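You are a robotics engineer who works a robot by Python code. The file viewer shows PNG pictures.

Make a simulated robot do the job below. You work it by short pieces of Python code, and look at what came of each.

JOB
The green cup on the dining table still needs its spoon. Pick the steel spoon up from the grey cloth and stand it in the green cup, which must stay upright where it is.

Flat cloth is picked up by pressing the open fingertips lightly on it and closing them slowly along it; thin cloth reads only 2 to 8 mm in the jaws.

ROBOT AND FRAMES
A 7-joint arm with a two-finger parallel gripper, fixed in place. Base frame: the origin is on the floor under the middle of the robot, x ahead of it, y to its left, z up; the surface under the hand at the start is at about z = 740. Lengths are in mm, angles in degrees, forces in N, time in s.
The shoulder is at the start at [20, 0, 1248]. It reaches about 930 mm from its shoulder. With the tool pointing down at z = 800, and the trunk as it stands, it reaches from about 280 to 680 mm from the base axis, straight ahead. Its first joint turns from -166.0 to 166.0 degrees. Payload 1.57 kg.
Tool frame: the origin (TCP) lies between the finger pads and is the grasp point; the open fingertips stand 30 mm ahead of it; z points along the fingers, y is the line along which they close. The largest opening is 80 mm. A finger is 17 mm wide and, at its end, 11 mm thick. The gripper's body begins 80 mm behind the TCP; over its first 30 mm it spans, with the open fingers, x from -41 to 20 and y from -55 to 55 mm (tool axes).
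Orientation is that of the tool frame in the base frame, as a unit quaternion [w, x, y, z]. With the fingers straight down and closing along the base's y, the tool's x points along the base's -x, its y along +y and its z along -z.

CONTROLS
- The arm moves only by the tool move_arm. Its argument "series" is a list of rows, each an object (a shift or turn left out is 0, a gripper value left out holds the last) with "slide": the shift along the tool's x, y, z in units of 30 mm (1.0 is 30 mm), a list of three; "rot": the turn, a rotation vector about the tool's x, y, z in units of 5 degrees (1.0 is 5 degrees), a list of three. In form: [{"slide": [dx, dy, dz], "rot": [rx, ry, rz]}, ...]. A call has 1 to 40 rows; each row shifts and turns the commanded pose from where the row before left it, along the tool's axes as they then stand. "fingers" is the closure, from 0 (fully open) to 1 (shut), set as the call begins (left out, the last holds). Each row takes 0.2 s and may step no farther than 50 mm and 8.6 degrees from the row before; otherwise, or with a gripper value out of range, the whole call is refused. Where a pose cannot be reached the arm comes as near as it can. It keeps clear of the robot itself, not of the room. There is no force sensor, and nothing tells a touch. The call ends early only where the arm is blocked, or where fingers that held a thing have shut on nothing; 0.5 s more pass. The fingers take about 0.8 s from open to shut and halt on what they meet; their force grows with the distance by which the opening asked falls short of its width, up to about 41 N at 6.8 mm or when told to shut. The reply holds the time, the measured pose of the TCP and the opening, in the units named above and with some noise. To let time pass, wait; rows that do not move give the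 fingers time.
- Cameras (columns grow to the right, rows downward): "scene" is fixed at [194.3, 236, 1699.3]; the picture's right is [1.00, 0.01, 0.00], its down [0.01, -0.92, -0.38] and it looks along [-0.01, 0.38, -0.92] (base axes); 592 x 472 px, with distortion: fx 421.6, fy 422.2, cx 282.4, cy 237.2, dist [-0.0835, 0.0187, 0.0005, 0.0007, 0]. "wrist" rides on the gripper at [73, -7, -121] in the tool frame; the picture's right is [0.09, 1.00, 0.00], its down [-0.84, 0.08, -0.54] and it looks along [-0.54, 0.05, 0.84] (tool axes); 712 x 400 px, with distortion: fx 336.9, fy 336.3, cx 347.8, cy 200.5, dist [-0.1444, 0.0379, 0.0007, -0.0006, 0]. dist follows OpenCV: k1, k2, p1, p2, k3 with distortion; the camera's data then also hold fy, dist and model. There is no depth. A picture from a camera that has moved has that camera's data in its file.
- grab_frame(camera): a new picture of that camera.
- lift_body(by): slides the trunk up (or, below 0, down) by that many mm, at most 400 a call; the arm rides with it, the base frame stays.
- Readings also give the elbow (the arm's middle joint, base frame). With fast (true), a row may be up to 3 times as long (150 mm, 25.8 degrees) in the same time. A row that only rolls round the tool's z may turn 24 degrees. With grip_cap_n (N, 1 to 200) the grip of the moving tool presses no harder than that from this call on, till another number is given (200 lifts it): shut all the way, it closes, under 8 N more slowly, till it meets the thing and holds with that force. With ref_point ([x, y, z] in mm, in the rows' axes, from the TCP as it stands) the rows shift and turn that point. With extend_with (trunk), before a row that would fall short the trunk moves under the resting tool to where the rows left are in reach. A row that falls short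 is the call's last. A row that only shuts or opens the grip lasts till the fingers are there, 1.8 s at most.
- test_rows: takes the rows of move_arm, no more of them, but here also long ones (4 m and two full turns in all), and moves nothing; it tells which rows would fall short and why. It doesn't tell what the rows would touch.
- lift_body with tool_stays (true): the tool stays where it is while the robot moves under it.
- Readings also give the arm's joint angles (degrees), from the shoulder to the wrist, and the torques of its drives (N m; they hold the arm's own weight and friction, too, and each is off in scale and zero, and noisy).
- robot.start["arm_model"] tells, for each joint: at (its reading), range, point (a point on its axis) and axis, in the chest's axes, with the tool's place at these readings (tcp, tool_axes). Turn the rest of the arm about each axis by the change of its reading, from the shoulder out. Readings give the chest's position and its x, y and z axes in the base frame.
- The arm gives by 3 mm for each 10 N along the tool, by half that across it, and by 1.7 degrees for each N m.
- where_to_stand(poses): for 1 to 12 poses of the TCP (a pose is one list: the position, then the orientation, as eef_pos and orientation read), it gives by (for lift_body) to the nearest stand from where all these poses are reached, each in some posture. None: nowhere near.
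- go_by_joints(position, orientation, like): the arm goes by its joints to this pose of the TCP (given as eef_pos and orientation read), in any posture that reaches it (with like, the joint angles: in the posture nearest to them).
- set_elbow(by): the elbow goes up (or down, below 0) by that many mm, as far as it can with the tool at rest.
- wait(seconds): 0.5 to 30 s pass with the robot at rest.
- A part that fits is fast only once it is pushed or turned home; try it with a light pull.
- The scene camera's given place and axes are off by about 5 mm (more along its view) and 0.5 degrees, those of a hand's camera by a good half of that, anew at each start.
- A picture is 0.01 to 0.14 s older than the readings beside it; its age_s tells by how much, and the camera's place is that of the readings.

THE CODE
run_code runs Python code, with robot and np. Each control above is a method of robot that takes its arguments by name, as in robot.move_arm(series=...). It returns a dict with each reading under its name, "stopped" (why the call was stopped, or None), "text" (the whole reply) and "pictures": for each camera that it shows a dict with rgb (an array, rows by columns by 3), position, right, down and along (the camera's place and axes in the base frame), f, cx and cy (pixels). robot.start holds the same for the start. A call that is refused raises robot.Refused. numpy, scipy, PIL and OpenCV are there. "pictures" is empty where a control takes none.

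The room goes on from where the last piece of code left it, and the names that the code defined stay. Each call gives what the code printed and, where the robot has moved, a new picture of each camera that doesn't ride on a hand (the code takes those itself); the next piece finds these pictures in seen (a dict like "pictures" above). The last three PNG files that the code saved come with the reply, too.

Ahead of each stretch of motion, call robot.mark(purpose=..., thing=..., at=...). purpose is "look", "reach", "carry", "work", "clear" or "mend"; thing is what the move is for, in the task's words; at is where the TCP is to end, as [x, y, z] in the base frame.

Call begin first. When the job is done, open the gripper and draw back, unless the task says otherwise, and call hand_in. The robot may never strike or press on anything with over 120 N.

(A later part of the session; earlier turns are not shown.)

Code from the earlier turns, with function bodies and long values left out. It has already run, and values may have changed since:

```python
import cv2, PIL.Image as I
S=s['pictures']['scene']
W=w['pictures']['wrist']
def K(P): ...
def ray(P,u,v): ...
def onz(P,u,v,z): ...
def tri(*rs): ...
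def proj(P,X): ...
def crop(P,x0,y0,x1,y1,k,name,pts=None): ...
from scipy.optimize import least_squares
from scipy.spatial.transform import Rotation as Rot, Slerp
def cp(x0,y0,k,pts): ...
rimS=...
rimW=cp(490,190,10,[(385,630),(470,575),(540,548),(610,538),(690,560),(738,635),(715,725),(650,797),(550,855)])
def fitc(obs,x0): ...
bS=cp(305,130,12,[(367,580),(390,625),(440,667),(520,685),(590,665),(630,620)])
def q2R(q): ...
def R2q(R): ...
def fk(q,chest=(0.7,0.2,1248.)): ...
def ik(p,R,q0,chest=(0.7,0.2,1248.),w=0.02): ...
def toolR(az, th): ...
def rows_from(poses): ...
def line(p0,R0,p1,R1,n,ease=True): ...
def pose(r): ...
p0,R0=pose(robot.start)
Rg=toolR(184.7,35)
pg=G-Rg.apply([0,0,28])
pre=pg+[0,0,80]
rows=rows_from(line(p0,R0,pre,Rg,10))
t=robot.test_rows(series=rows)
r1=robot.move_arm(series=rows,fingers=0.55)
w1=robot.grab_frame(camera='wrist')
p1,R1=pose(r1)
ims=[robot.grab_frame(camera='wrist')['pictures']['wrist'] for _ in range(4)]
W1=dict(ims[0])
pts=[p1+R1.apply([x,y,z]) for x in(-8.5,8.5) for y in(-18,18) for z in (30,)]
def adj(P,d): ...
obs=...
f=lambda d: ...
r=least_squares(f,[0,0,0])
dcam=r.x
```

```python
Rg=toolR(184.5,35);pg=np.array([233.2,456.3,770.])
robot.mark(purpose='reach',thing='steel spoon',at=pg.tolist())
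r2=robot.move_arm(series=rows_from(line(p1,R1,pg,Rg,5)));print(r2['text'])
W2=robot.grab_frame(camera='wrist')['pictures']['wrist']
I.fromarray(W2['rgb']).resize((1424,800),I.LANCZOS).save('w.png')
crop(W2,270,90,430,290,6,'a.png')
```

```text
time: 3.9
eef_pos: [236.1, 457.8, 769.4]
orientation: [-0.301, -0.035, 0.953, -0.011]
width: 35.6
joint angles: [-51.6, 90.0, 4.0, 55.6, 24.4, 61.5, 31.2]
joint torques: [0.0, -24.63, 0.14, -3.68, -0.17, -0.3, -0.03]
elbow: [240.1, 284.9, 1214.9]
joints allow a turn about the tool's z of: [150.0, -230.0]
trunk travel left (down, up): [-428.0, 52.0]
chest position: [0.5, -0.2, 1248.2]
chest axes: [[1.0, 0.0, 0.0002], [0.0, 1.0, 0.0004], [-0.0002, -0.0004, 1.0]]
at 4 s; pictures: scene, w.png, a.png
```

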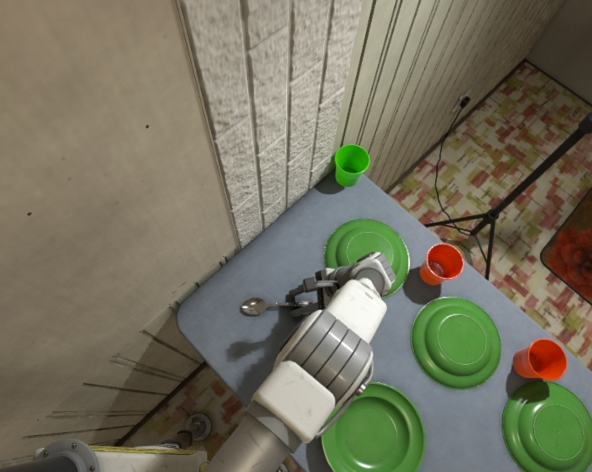

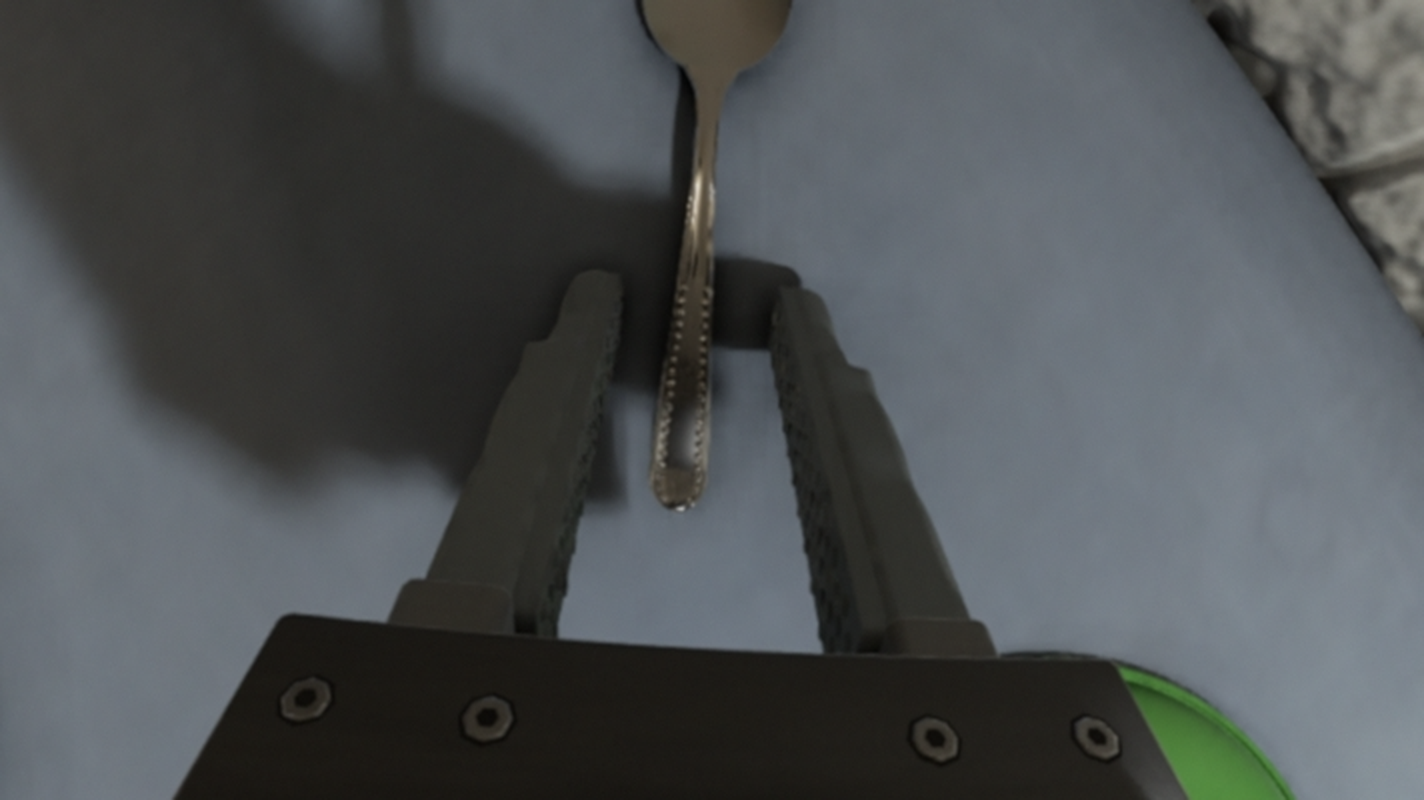

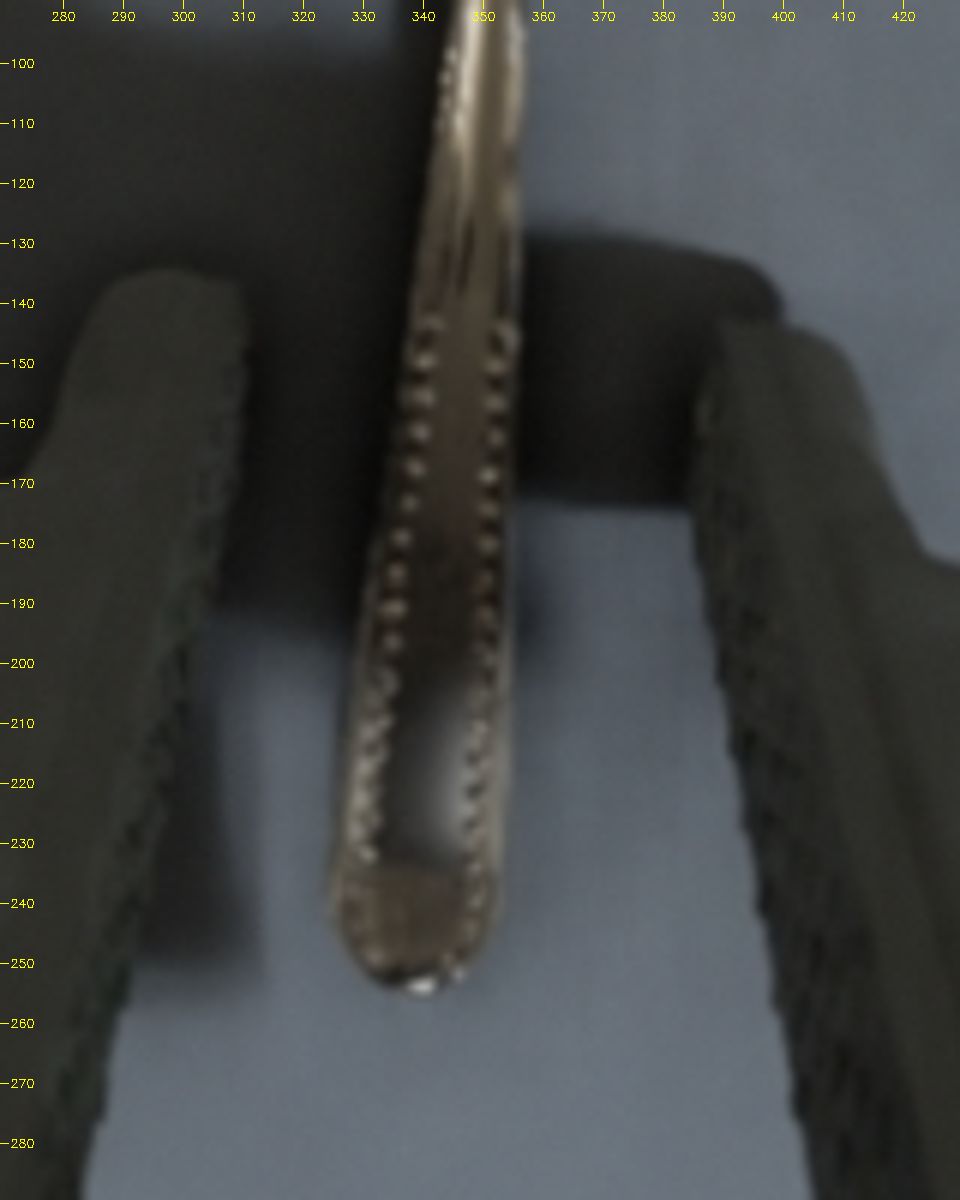

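```python
r3=robot.move_arm(series=[{}],fingers=1.0,grip_cap_n=28);print(r3['text'])
W3=robot.grab_frame(camera='wrist')['pictures']['wrist'];crop(W3,270,0,430,290,4,'a.png')
if 5<r3['width']<14:
    p3,R3=pose(r3);pl=p3+[0,0,130]
    robot.mark(purpose='carry',thing='steel spoon',at=pl.round().tolist())
    r4=robot.move_arm(series=rows_from(line(p3,R3,pl,R3,6)));print(r4['text'])
    W4=robot.grab_frame(camera='wrist')['pictures']['wrist'];crop(W4,270,0,430,290,4,'b.png')
```

```text
time: 5.0
eef_pos: [237.0, 457.6, 770.1]
orientation: [-0.3, -0.036, 0.953, -0.011]
width: 9.6
joint angles: [-51.5, 89.9, 4.0, 55.8, 24.4, 61.3, 31.1]
joint torques: [-2.16, -23.61, 0.63, -2.79, 0.01, -0.21, -0.04]
elbow: [244.4, 284.3, 1214.0]
joints allow a turn about the tool's z of: [150.0, -230.0]
trunk travel left (down, up): [-428.0, 52.0]
chest position: [0.6, -0.1, 1248.0]
chest axes: [[1.0, 0.0, 0.0002], [0.0, 1.0, 0.0003], [-0.0002, -0.0003, 1.0]]
time: 6.7
eef_pos: [232.3, 458.4, 898.9]
orientation: [-0.299, -0.034, 0.954, -0.011]
width: 9.5
joint angles: [-51.8, 69.8, 3.6, 73.9, 25.3, 62.7, 32.4]
joint torques: [-0.97, -26.93, 1.68, -3.83, 0.25, 0.97, 0.05]
elbow: [234.3, 273.9, 1340.3]
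joints allow a turn about the tool's z of: [160.0, -250.0]
trunk travel left (down, up): [-428.0, 52.0]
chest position: [-0.5, 1.0, 1245.1]
chest axes: [[1.0, 0.0, 0.0], [0.0, 1.0, 0.0], [0.0, 0.0, 1.0]]
at 7 s; pictures: scene, a.png, b.png
```

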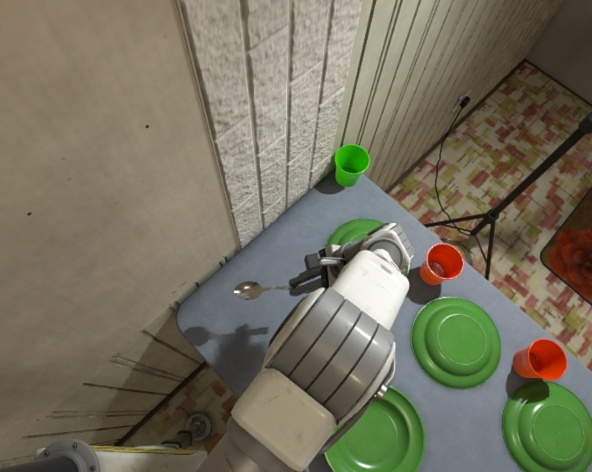

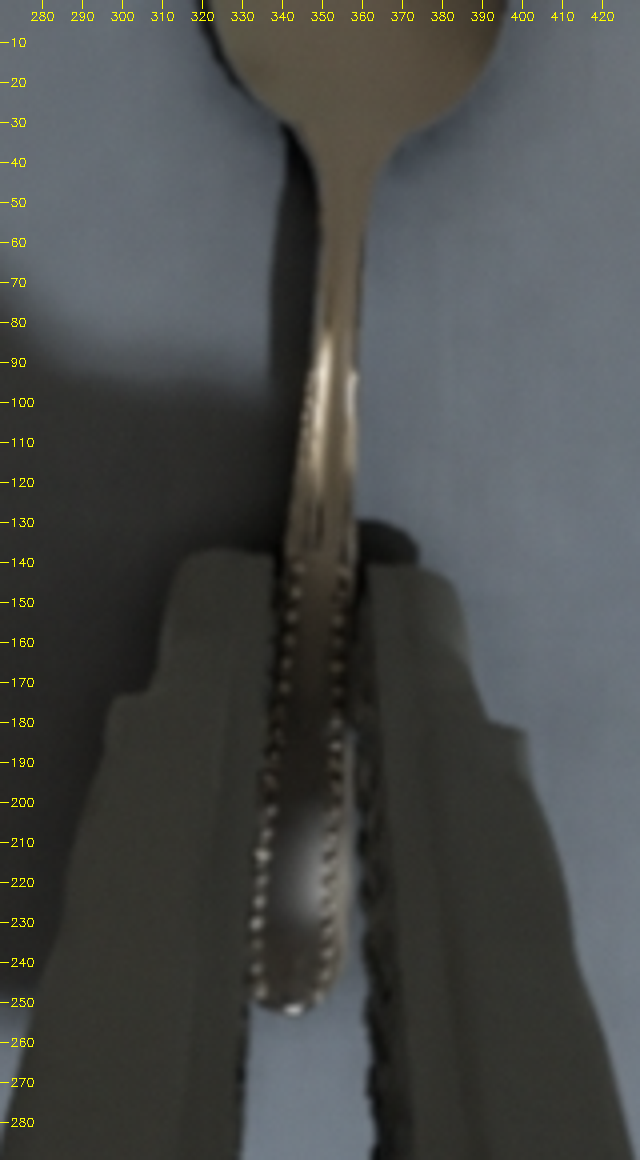

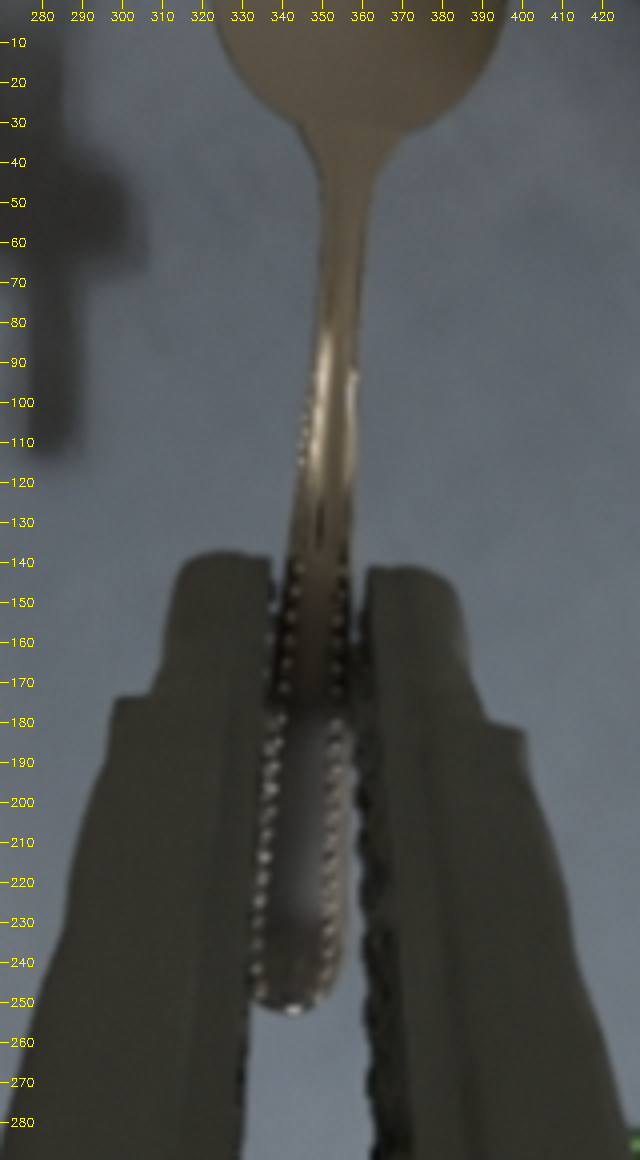

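```python
p4,R4=pose(r4);S4=robot.grab_frame(camera='scene')['pictures']['scene']
I.fromarray(W4['rgb']).resize((1424,800),I.LANCZOS).save('w.png')
crop(W4,590,260,712,400,8,'a.png');crop(S4,220,245,340,315,10,'b.png')
spoonW=np.array([[99.5,446,747],[131,448.3,741],[156,451.4,748],[178,452.3,752],[227,455.8,746],[266,459,741.5]])
spT=R3.inv().apply(spoonW-p3);spT[:,1]=0;print(spT.round(1))
print(proj(S4,p4+R4.apply(spT)).round(1), proj(adj(W4,dcam),p4+R4.apply(spT)).round(1))
```

```text
[[ 99.9   0.   98. ]
 [ 70.5   0.   84.8]
 [ 53.9   0.   64.6]
 [ 38.2   0.   48.8]
 [ -5.5   0.   25.5]
 [-40.2   0.    6.8]]
[[234.3 294.8]
 [250.2 294.7]
 [262.5 293.2]
 [273.5 292. ]
 [297.9 291.5]
 [317.1 290.9]] [[362.9 -60.3]
 [357.9  -3.5]
 [355.5  31.8]
 [352.8  68.9]
 [344.2 170.3]
 [337.6 249.7]]
at 7 s; pictures: w.png, a.png, b.png
```

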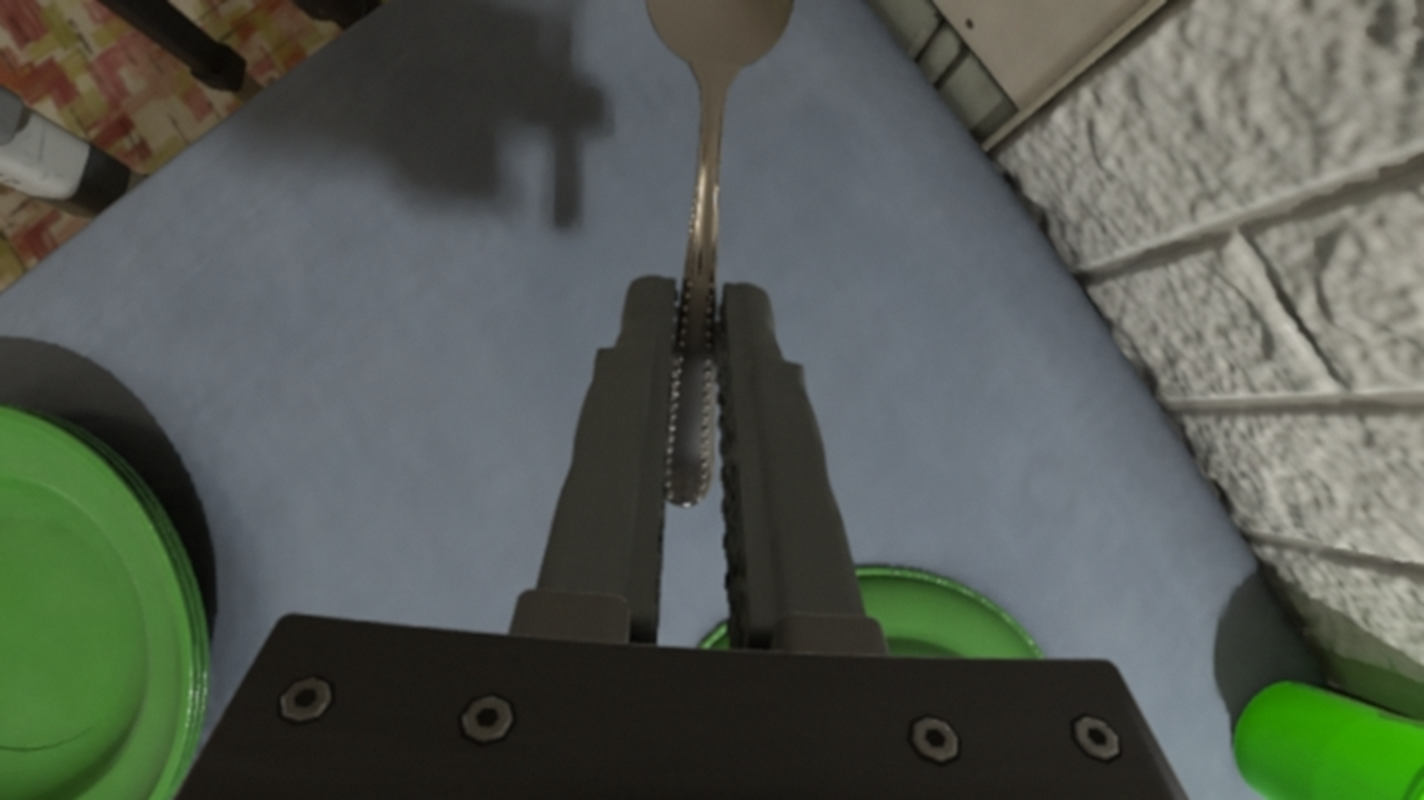

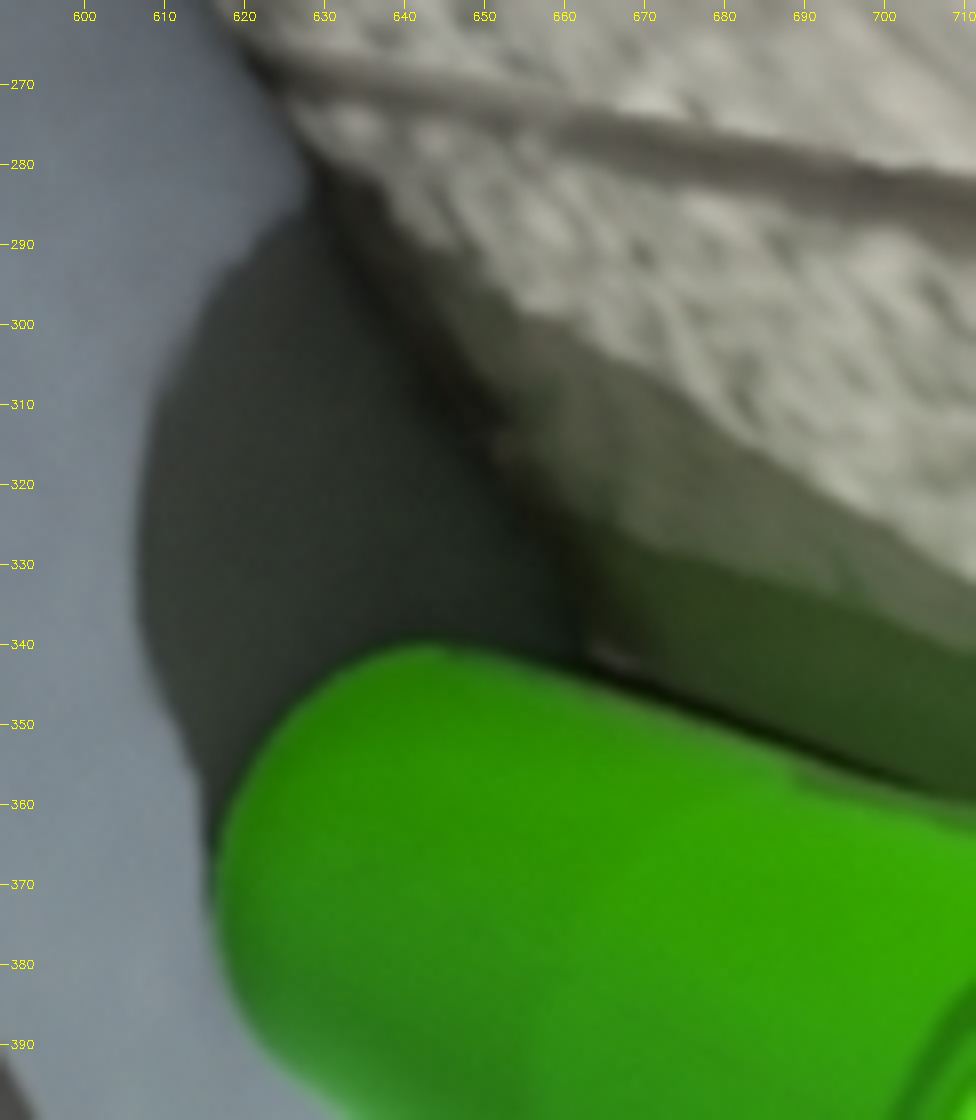

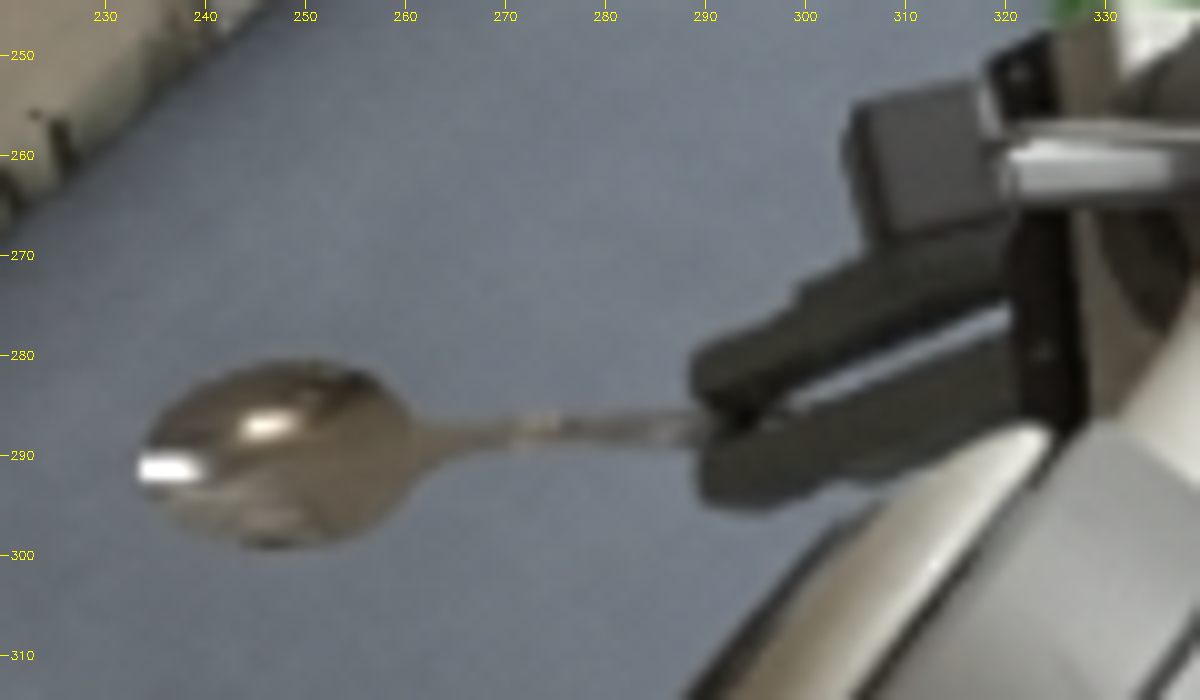

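```python
def adj6(P,d):
    Q=adj(P,d[:3]);B=np.stack([P['right'],P['down'],P['along']],1)@Rot.from_rotvec(np.radians(d[3:6])).as_matrix()
    Q['right'],Q['down'],Q['along']=B.T;return Q
bW4=cp(590,260,8,[(425,641),(360,659),(300,703),(250,770),(220,845),(215,910),(228,985),(265,1050)])
bW=cp(490,190,10,[(235,368),(280,330),(330,308),(380,303)])
feat={'end':[(W,366.3,180),(W1,332.5,235.5),(W2,338.7,255),(S,312.8,303.3)],
 'neck':[(W,369.5,122),(W1,344.7,84),(W2,355.3,34),(S,265,304.5)],
 'tip':[(W,370.5,86.5),(W1,349,15),(S,241.2,306.5)],
 'dot':[(W,416.7,251.6),(S,369.5,253.9)]}
def bundle(extra=None):
    def f(x):
        ds,dw,c=x[:6],x[6:12],x[12:17];X=x[17:].reshape(-1,3)
        A=lambda P:adj6(P,ds if P['f']>400 else dw)
        res=[ds/[5,5,8,.5,.5,.5],dw/[3,3,5,.3,.3,.3]]
        for Xi,ob in zip(X,feat.values()):
            for P,u,v in ob: res.append((proj(A(P),Xi)[0]-[u,v])/(0.5 if P is S else 1.2))
        for P,p,R,xx,uv in obs: res.append((proj(A(P),p+R.apply(xx))[0]-uv)/2)
        for P,pts,z,rr,sg in[(S,rimS,c[2],c[3],1.5),(W,rimW,c[2],c[3],2.5),(S,bS,743,c[4],1.5),(W,bW,743,c[4],2.5),(W4,bW4,743,c[4],2.5)]:
            Q=A(P);res.append(np.array([np.hypot(*(onz(Q,u,v,z)[:2]-c[:2]))-rr for u,v in pts])/sg)
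        tT=R3.inv().apply(X[2]-p3);tT[1]=0.3
        res.append((proj(A(S),p4+R4.apply(tT))[0]-[233.3,290.8])/.7)
        res.append((proj(A(S),p4+R4.apply([8.5,0,30]))[0]-[288.8,287.3])/.7)
        res.append([(X[0,2]-742)/1.5])
        if extra: res+=extra(A,tT,c)
        return np.concatenate(res)
    x0=np.r_[np.zeros(12),356,800,825,41,30,266,460,742,156,451,748,99,446,747,392,572,778]
    r=least_squares(f,x0);sd=np.sqrt(np.diag(np.linalg.inv(r.jac.T@r.jac)))
    print(r.x.round(2),'\nsd cup',sd[12:17].round(1),'cost',r.cost,len(r.fun));return r.x
xb=bundle()
```

```text
[-4.4000e-01  2.0600e+00 -1.0800e+00 -3.2000e-01  2.7000e-01 -5.1000e-01
 -1.1000e-01  2.2300e+00  3.8400e+00 -1.4000e-01 -1.2000e-01  8.0000e-02
  3.5773e+02  7.9587e+02  8.2990e+02  4.1450e+01  3.0440e+01  2.6676e+02
  4.5983e+02  7.4176e+02  1.5723e+02  4.5149e+02  7.4793e+02  1.0201e+02
  4.4553e+02  7.4746e+02  3.9777e+02  5.7108e+02  7.7546e+02] 
sd cup [1.9 2.4 1.7 0.5 1.1] cost 8.108513942383084 96
at 7 s; pictures: none, as the robot has not moved
```

```python
np.set_printoptions(suppress=True,linewidth=170)
cup=xb[12:17];tipT=R3.inv().apply(xb[23:26]-p3);tipT[1]=0;spT[0]=tipT
AZ=68;h=np.array([np.cos(np.radians(AZ)),np.sin(np.radians(AZ)),0]);Rr=toolR(AZ+180,-77)
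ph=np.r_[cup[:2],868]+4*h-Rr.apply(tipT)
q4=np.array(r4['joint angles']);ch=r4['chest position']
qh,e=ik(ph,Rr,np.array([-67,80,2,60,0,-40,0.]),ch);print(ph,qh.round(),e)
wall=lambda p:(p[0]+507-p[1])/2**.5
path=[]
for u in np.linspace(0,1,21):
    s_=0.6*u+0.4*(3*u*u-2*u**3)
    P,R,J=fk(q4+(qh-q4)*s_,ch);path.append((P,R));T=P+R.apply(tipT)
    print(round(u,2),P.round(),'tip',T.round(),'wall',round(wall(T)),round(wall(P)),'cupd',round(np.hypot(*(T[:2]-cup[:2]))))
rows=rows_from(path);print(max(np.linalg.norm(r['rot'])*5 for r in rows))
print(robot.test_rows(series=rows)['text'])
```

```text
[332.39394339 733.15366162 985.23313029] [-66.  76.   1.  70.  -2. -43.   0.] 0.0017803916526045165
0.0 [232. 459. 899.] tip [ 97. 449. 876.] wall 109 198 cupd 434
0.05 [239. 466. 891.] tip [106. 455. 860.] wall 112 198 cupd 424
0.1 [248. 475. 881.] tip [118. 462. 841.] wall 115 199 cupd 412
0.15 [259. 484. 872.] tip [132. 470. 822.] wall 119 199 cupd 397
0.2 [270. 496. 864.] tip [148. 480. 803.] wall 124 199 cupd 379
0.25 [283. 509. 857.] tip [167. 493. 785.] wall 128 199 cupd 358
0.3 [296. 523. 852.] tip [188. 508. 769.] wall 132 198 cupd 334
0.35 [309. 540. 849.] tip [210. 525. 755.] wall 136 195 cupd 309
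0.4 [321. 557. 849.] tip [233. 544. 745.] wall 138 192 cupd 281
0.45 [333. 575. 852.] tip [255. 566. 739.] wall 139 187 cupd 252
0.5 [343. 594. 858.] tip [277. 589. 737.] wall 138 181 cupd 222
0.55 [351. 613. 866.] tip [298. 613. 739.] wall 135 173 cupd 192
0.6 [356. 632. 876.] tip [316. 639. 745.] wall 130 163 cupd 163
0.65 [359. 651. 888.] tip [331. 664. 755.] wall 123 153 cupd 134
0.7 [360. 668. 902.] tip [343. 689. 768.] wall 114 141 cupd 108
0.75 [359. 683. 917.] tip [352. 713. 783.] wall 103 129 cupd 83
0.8 [355. 697. 932.] tip [358. 735. 800.] wall 92 117 cupd 61
0.85 [351. 709. 947.] tip [361. 755. 818.] wall 80 105 cupd 41
0.9 [345. 719. 961.] tip [362. 773. 836.] wall 68 94 cupd 24
0.95 [339. 727. 974.] tip [361. 788. 853.] wall 57 84 cupd 9
1.0 [332. 733. 985.] tip [359. 800. 868.] wall 47 75 cupd 4
7.476561969660219
every row is in reach
at 7 s; pictures: scene
```

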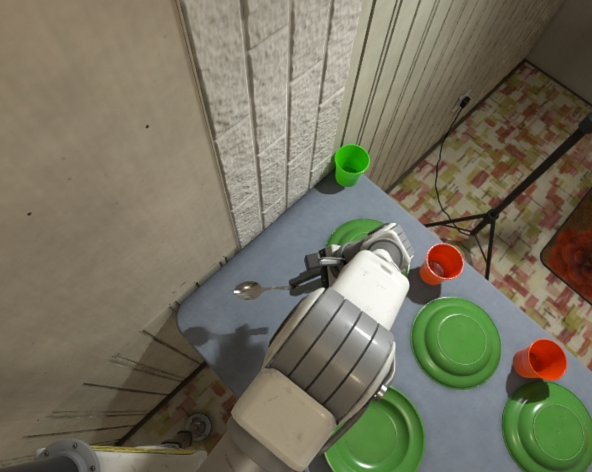

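```python
from scipy.optimize import brentq
path=[];N=20
P0,RR0,_=fk(q4,ch)
for u in np.linspace(0,1,N+1):
    s_=0.6*u+0.4*(3*u*u-2*u**3)
    q=q4+(qh-q4)*s_
    def tipz(d):
        P,R,J=fk(q+d*np.array([0,-1,0,.6,0,0,0]),ch);return (P+R.apply(tipT))[2]
    zt=(P0+RR0.apply(tipT))[2]*(1-s_)+868*s_
    d=brentq(lambda d:tipz(d)-zt,-10,45);q=q+d*np.array([0,-1,0,.6,0,0,0])
    P,R,J=fk(q,ch);path.append((P,R));T=P+R.apply(tipT)
    print(round(u,2),q.round(),P.round(),'tip',T.round(),'elbow',J[3].round())
path[0]=(p4,R4)
rows=rows_from(path);print(max(np.linalg.norm(r['rot'])*5 for r in rows),max(np.linalg.norm(r['slide'])*30 for r in rows))
print(robot.test_rows(series=rows+rows_from(line(ph,Rr,ph-[0,0,124],Rr,6)))['text'])
```

```text
0.0 [-52.  70.   4.  74.  25.  63.  32.] [232. 459. 899.] tip [ 97. 449. 876.] elbow [ 234.  277. 1337.]
0.05 [-52.  67.   4.  75.  24.  59.  31.] [241. 469. 909.] tip [108. 458. 876.] elbow [ 229.  276. 1352.]
0.1 [-53.  65.   3.  77.  23.  55.  30.] [252. 480. 919.] tip [123. 468. 876.] elbow [ 224.  274. 1366.]
0.15 [-53.  63.   3.  78.  22.  51.  29.] [264. 492. 931.] tip [139. 479. 875.] elbow [ 218.  271. 1381.]
0.2 [-54.  60.   3.  80.  21.  46.  27.] [277. 505. 942.] tip [158. 493. 875.] elbow [ 211.  269. 1394.]
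0.25 [-55.  58.   3.  81.  19.  40.  26.] [291. 520. 954.] tip [179. 509. 875.] elbow [ 205.  267. 1405.]
0.3 [-56.  57.   3.  82.  18.  35.  24.] [304. 536. 965.] tip [201. 527. 874.] elbow [ 199.  266. 1413.]
0.35 [-56.  56.   3.  82.  16.  29.  22.] [317. 553. 975.] tip [225. 546. 874.] elbow [ 194.  266. 1419.]
0.4 [-57.  55.   3.  82.  15.  23.  20.] [329. 570. 984.] tip [248. 568. 873.] elbow [ 190.  267. 1421.]
0.45 [-58.  56.   3.  82.  13.  16.  18.] [340. 589. 991.] tip [271. 590. 873.] elbow [ 186.  270. 1420.]
0.5 [-59.  56.   2.  82.  11.  10.  16.] [350. 608. 997.] tip [292. 614. 872.] elbow [ 183.  274. 1417.]
0.55 [-60.  57.   2.  81.  10.   4.  14.] [ 357.  627. 1001.] tip [312. 639. 872.] elbow [ 181.  279. 1410.]
0.6 [-60.  59.   2.  80.   8.  -3.  12.] [ 362.  645. 1003.] tip [329. 663. 871.] elbow [ 179.  285. 1401.]
0.65 [-61.  61.   2.  79.   7.  -9.  11.] [ 365.  662. 1004.] tip [342. 687. 871.] elbow [ 178.  292. 1390.]
0.7 [-62.  63.   2.  78.   5. -15.   9.] [ 365.  678. 1004.] tip [353. 709. 870.] elbow [ 176.  299. 1377.]
0.75 [-63.  65.   2.  76.   3. -20.   7.] [ 363.  692. 1002.] tip [360. 730. 870.] elbow [ 175.  305. 1364.]
0.8 [-64.  68.   2.  75.   2. -26.   5.] [358. 705. 999.] tip [364. 749. 869.] elbow [ 173.  311. 1350.]
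0.85 [-64.  70.   1.  73.   1. -31.   4.] [353. 715. 996.] tip [366. 765. 869.] elbow [ 171.  316. 1336.]
0.9 [-65.  72.   1.  72.  -0. -35.   3.] [346. 723. 992.] tip [365. 779. 869.] elbow [ 169.  321. 1322.]
0.95 [-65.  74.   1.  71.  -2. -39.   1.] [339. 729. 989.] tip [362. 791. 868.] elbow [ 168.  325. 1309.]
1.0 [-66.  76.   1.  70.  -2. -43.   0.] [332. 733. 985.] tip [359. 800. 868.] elbow [ 166.  327. 1298.]
7.429703423271055 23.635980097526282
every row is in reach
at 7 s; pictures: scene
```

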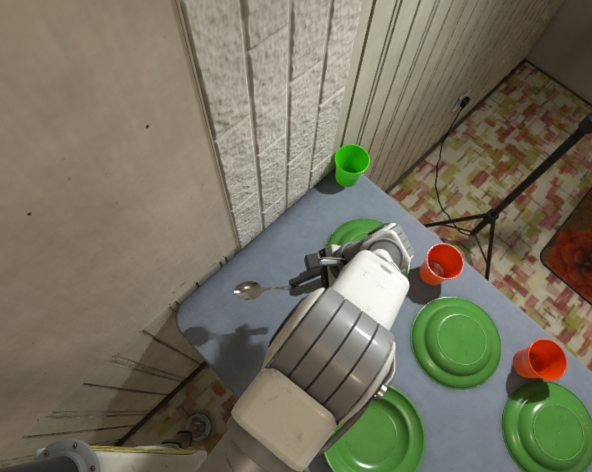

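```python
robot.mark(purpose='carry',thing='steel spoon',at=ph.round().tolist())
r5=robot.move_arm(series=rows);print(r5['text'])
p5,R5=pose(r5);print('tip',p5+R5.apply(tipT),np.degrees((R5*Rr.inv()).as_rotvec()))
W5=robot.grab_frame(camera='wrist')['pictures']['wrist'];S5=robot.grab_frame(camera='scene')['pictures']['scene']
I.fromarray(W5['rgb']).resize((1424,800),I.LANCZOS).save('w.png')
crop(S5,305,110,400,205,11,'b.png',proj(adj6(S5,xb[:6]),p5+R5.apply(spT)))
```

```text
time: 11.2
eef_pos: [332.5, 731.4, 984.8]
orientation: [0.515, -0.438, 0.648, 0.351]
width: 9.5
joint angles: [-64.0, 76.4, 3.9, 69.7, -3.5, -43.0, -1.7]
joint torques: [-0.52, -29.43, 0.73, -5.05, 0.0, -1.19, 0.03]
elbow: [175.6, 323.7, 1298.8]
joints allow a turn about the tool's z of: [270.0, -270.0]
trunk travel left (down, up): [-428.0, 52.0]
chest position: [-0.4, -0.2, 1247.4]
chest axes: [[1.0, 0.0, 0.0001], [0.0, 1.0, -0.0001], [-0.0001, 0.0001, 1.0]]
tip [358.67411433 798.30447309 867.69035949] [0.17103237 0.16322288 0.28282764]
at 11 s; pictures: scene, w.png, b.png
```

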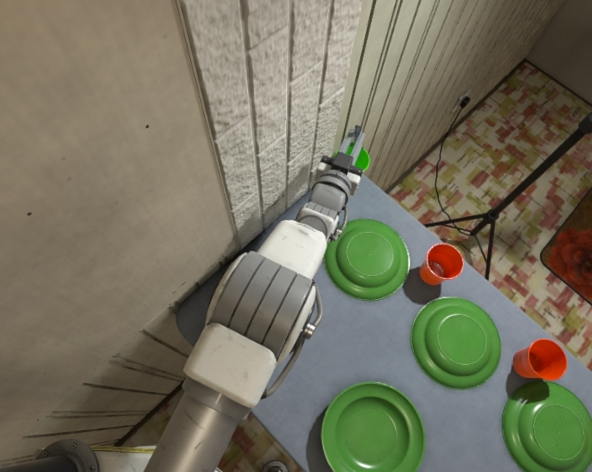

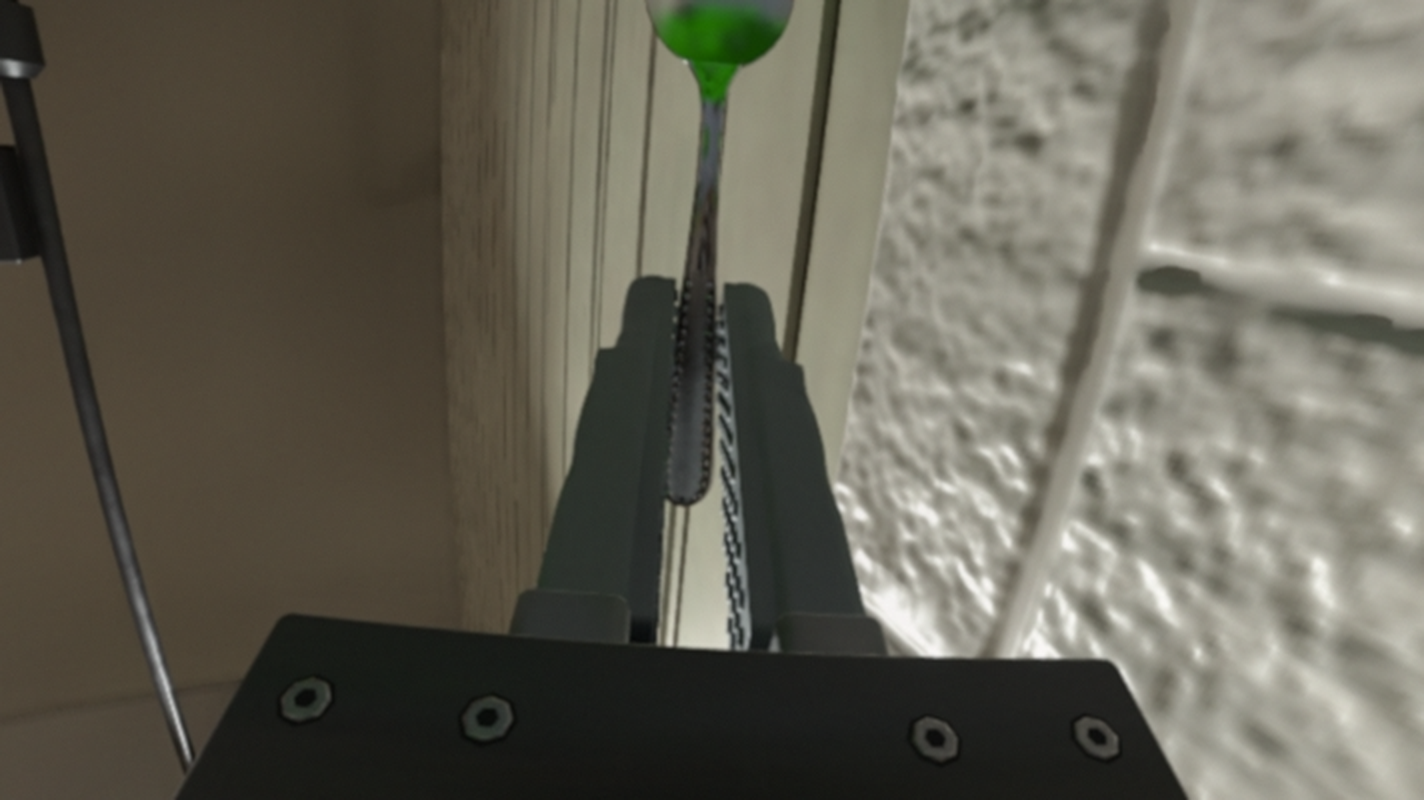

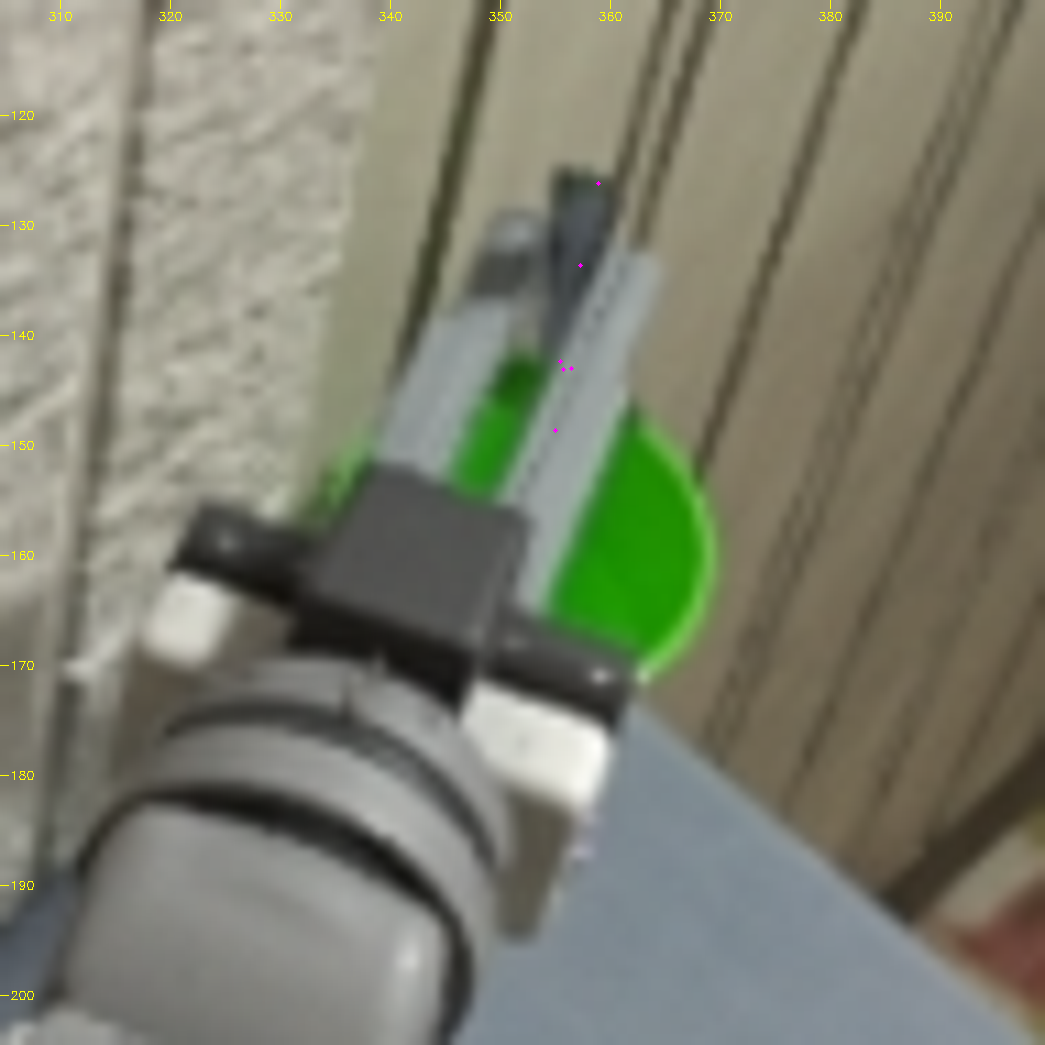

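```python
pm=np.array([361,799,772.])-Rr.apply(tipT)
robot.mark(purpose='carry',thing='steel spoon',at=pm.round().tolist())
r6=robot.move_arm(series=rows_from(line(p5,R5,pm,Rr,5)));print(r6['text'])
p6,R6=pose(r6);print('tip',p6+R6.apply(tipT))
W6=robot.grab_frame(camera='wrist')['pictures']['wrist'];S6=robot.grab_frame(camera='scene')['pictures']['scene']
a=np.radians(np.arange(0,360,10));rim=np.c_[cup[0]+cup[3]*np.cos(a),cup[1]+cup[3]*np.sin(a),cup[2]+0*a]
crop(W6,220,0,490,200,5,'w.png',proj(adj6(W6,xb[6:12]),rim))
crop(S6,305,120,400,215,11,'b.png',proj(adj6(S6,xb[:6]),p6+R6.apply(spT)))
```

```text
time: 12.6
eef_pos: [332.4, 732.8, 887.3]
orientation: [0.514, -0.438, 0.649, 0.351]
width: 9.5
joint angles: [-64.2, 92.0, 4.2, 53.9, -4.5, -42.8, -1.4]
joint torques: [-0.77, -30.57, 0.49, -4.9, -0.05, -1.32, -0.03]
elbow: [175.2, 324.8, 1199.1]
joints allow a turn about the tool's z of: [240.0, -220.0]
trunk travel left (down, up): [-428.0, 52.0]
chest position: [-0.3, -0.3, 1247.4]
chest axes: [[1.0, 0.0, 0.0], [0.0, 1.0, 0.0], [0.0, 0.0, 1.0]]
tip [358.3132293  799.51506968 770.02440704]
at 13 s; pictures: scene, w.png, b.png
```

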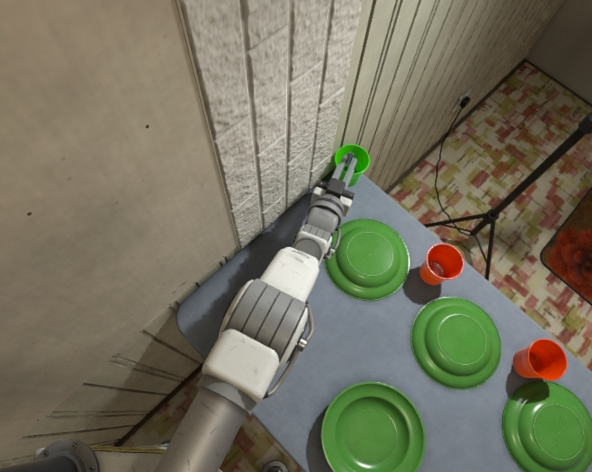

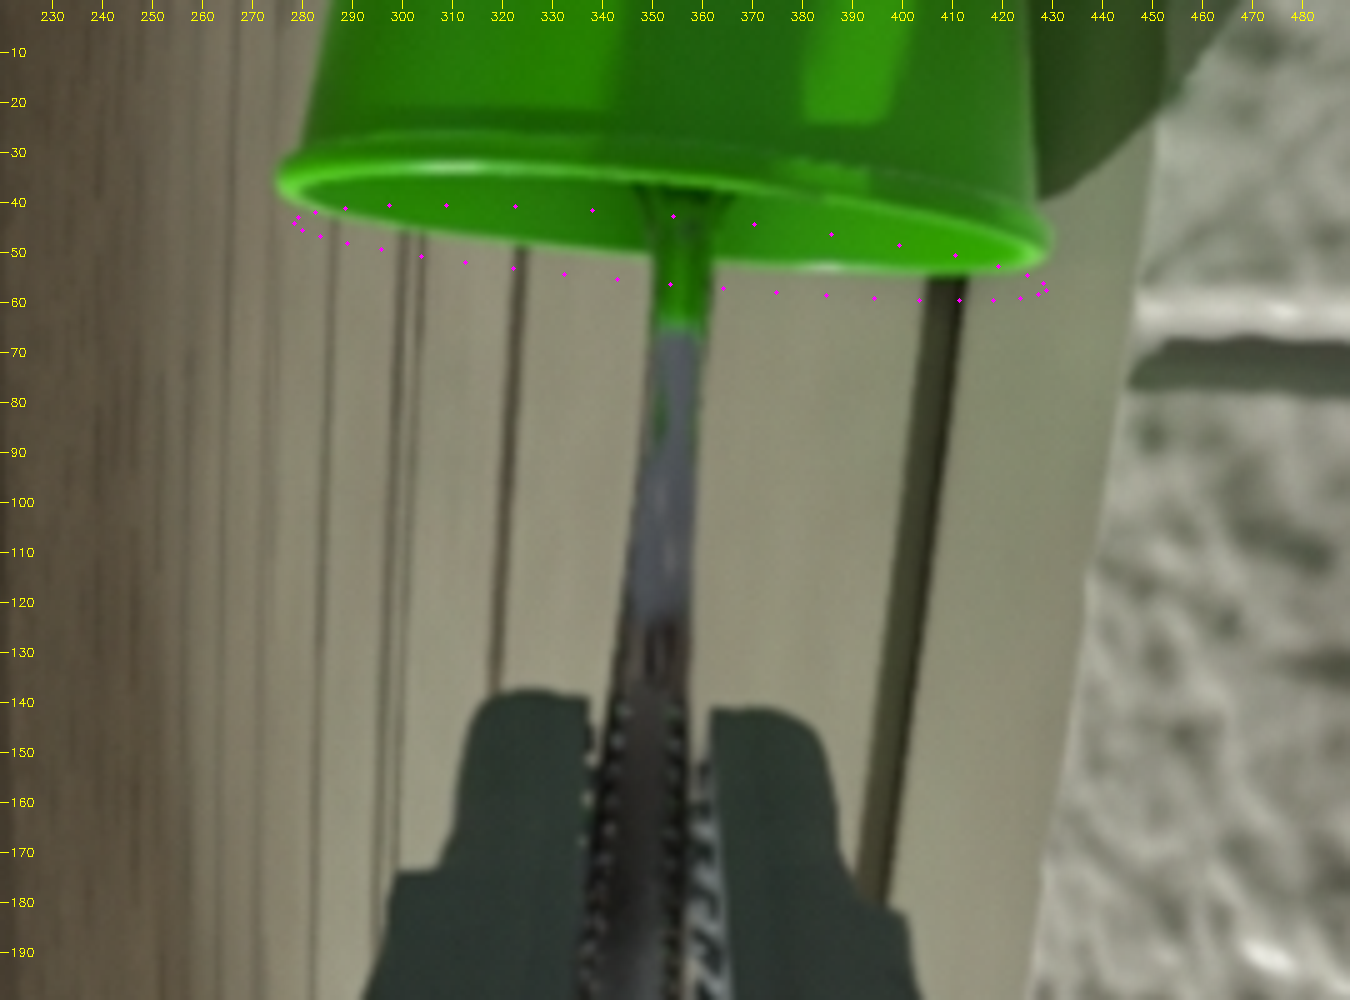

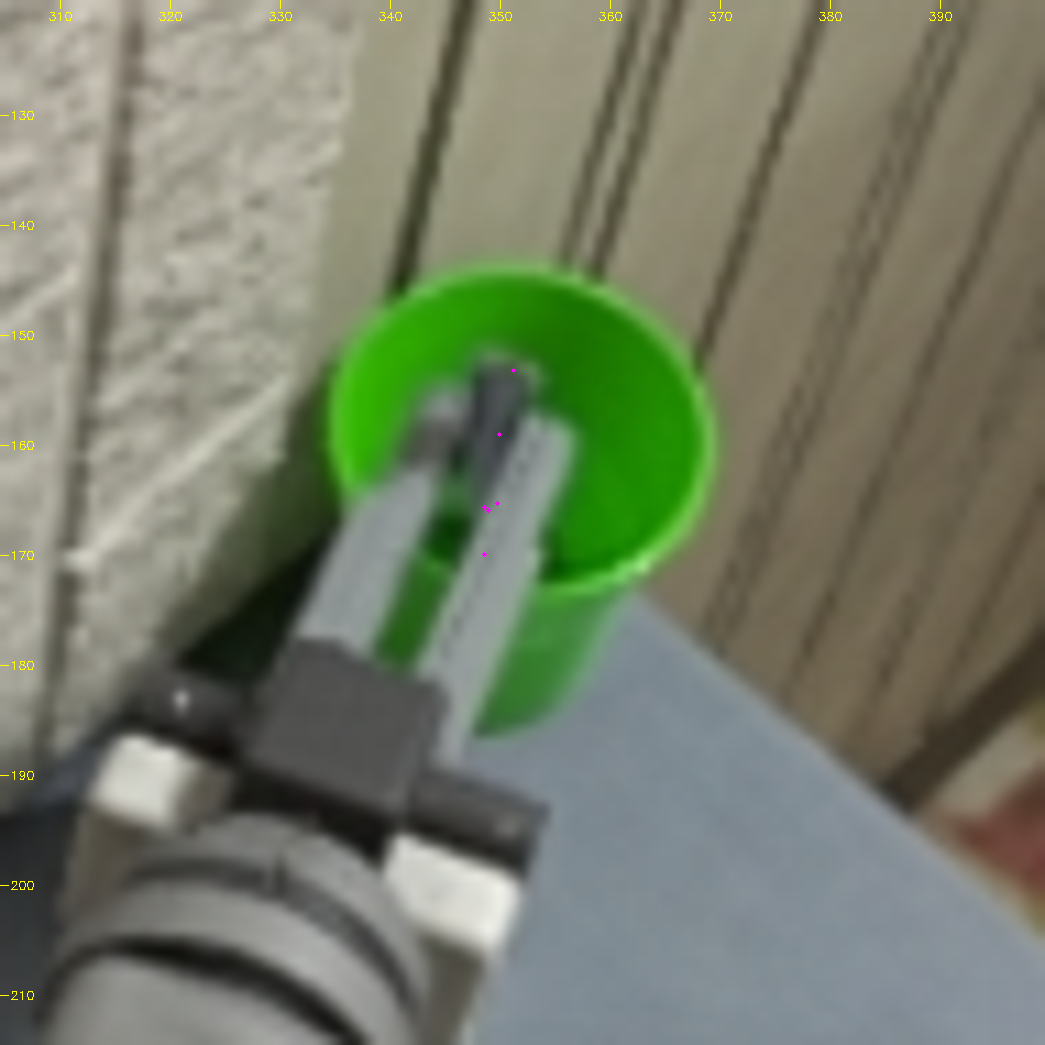

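```python
Sa=adj6(S,xb[:6]);print([(z,round(np.hypot(*(onz(Sa,347.8,166.4,z)[:2]-[358.5,798.3])),1)) for z in(740,744,748,752)])
pr=np.array([361,800,745.5])-R6.apply(tipT)
robot.mark(purpose='carry',thing='steel spoon',at=pr.round().tolist())
r7=robot.move_arm(series=rows_from(line(p6,R6,pr,R6,4)));print(r7['text'])
p7,R7=pose(r7);print('tip',p7+R7.apply(tipT))
W7=robot.grab_frame(camera='wrist')['pictures']['wrist'];S7=robot.grab_frame(camera='scene')['pictures']['scene']
crop(W7,220,0,490,270,4,'w.png',proj(adj6(W7,xb[6:12]),rim))
crop(S7,305,120,400,215,11,'b.png')
```

```text
[(740, np.float64(30.3)), (744, np.float64(27.8)), (748, np.float64(25.3)), (752, np.float64(22.7))]
time: 14.0
eef_pos: [337.2, 734.2, 863.9]
orientation: [0.515, -0.437, 0.649, 0.35]
width: 9.5
joint angles: [-64.1, 96.8, 4.2, 47.4, -5.3, -41.0, -0.8]
joint torques: [-1.03, -29.88, 0.34, -5.82, -0.08, -1.39, -0.02]
elbow: [173.0, 318.0, 1170.3]
joints allow a turn about the tool's z of: [230.0, -220.0]
trunk travel left (down, up): [-428.0, 52.0]
chest position: [-0.3, -0.3, 1247.4]
chest axes: [[1.0, 0.0, 0.0], [0.0, 1.0, 0.0], [0.0, 0.0, 1.0]]
tip [363.48773955 800.90708387 746.7032407 ]
at 14 s; pictures: scene, w.png, b.png
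```

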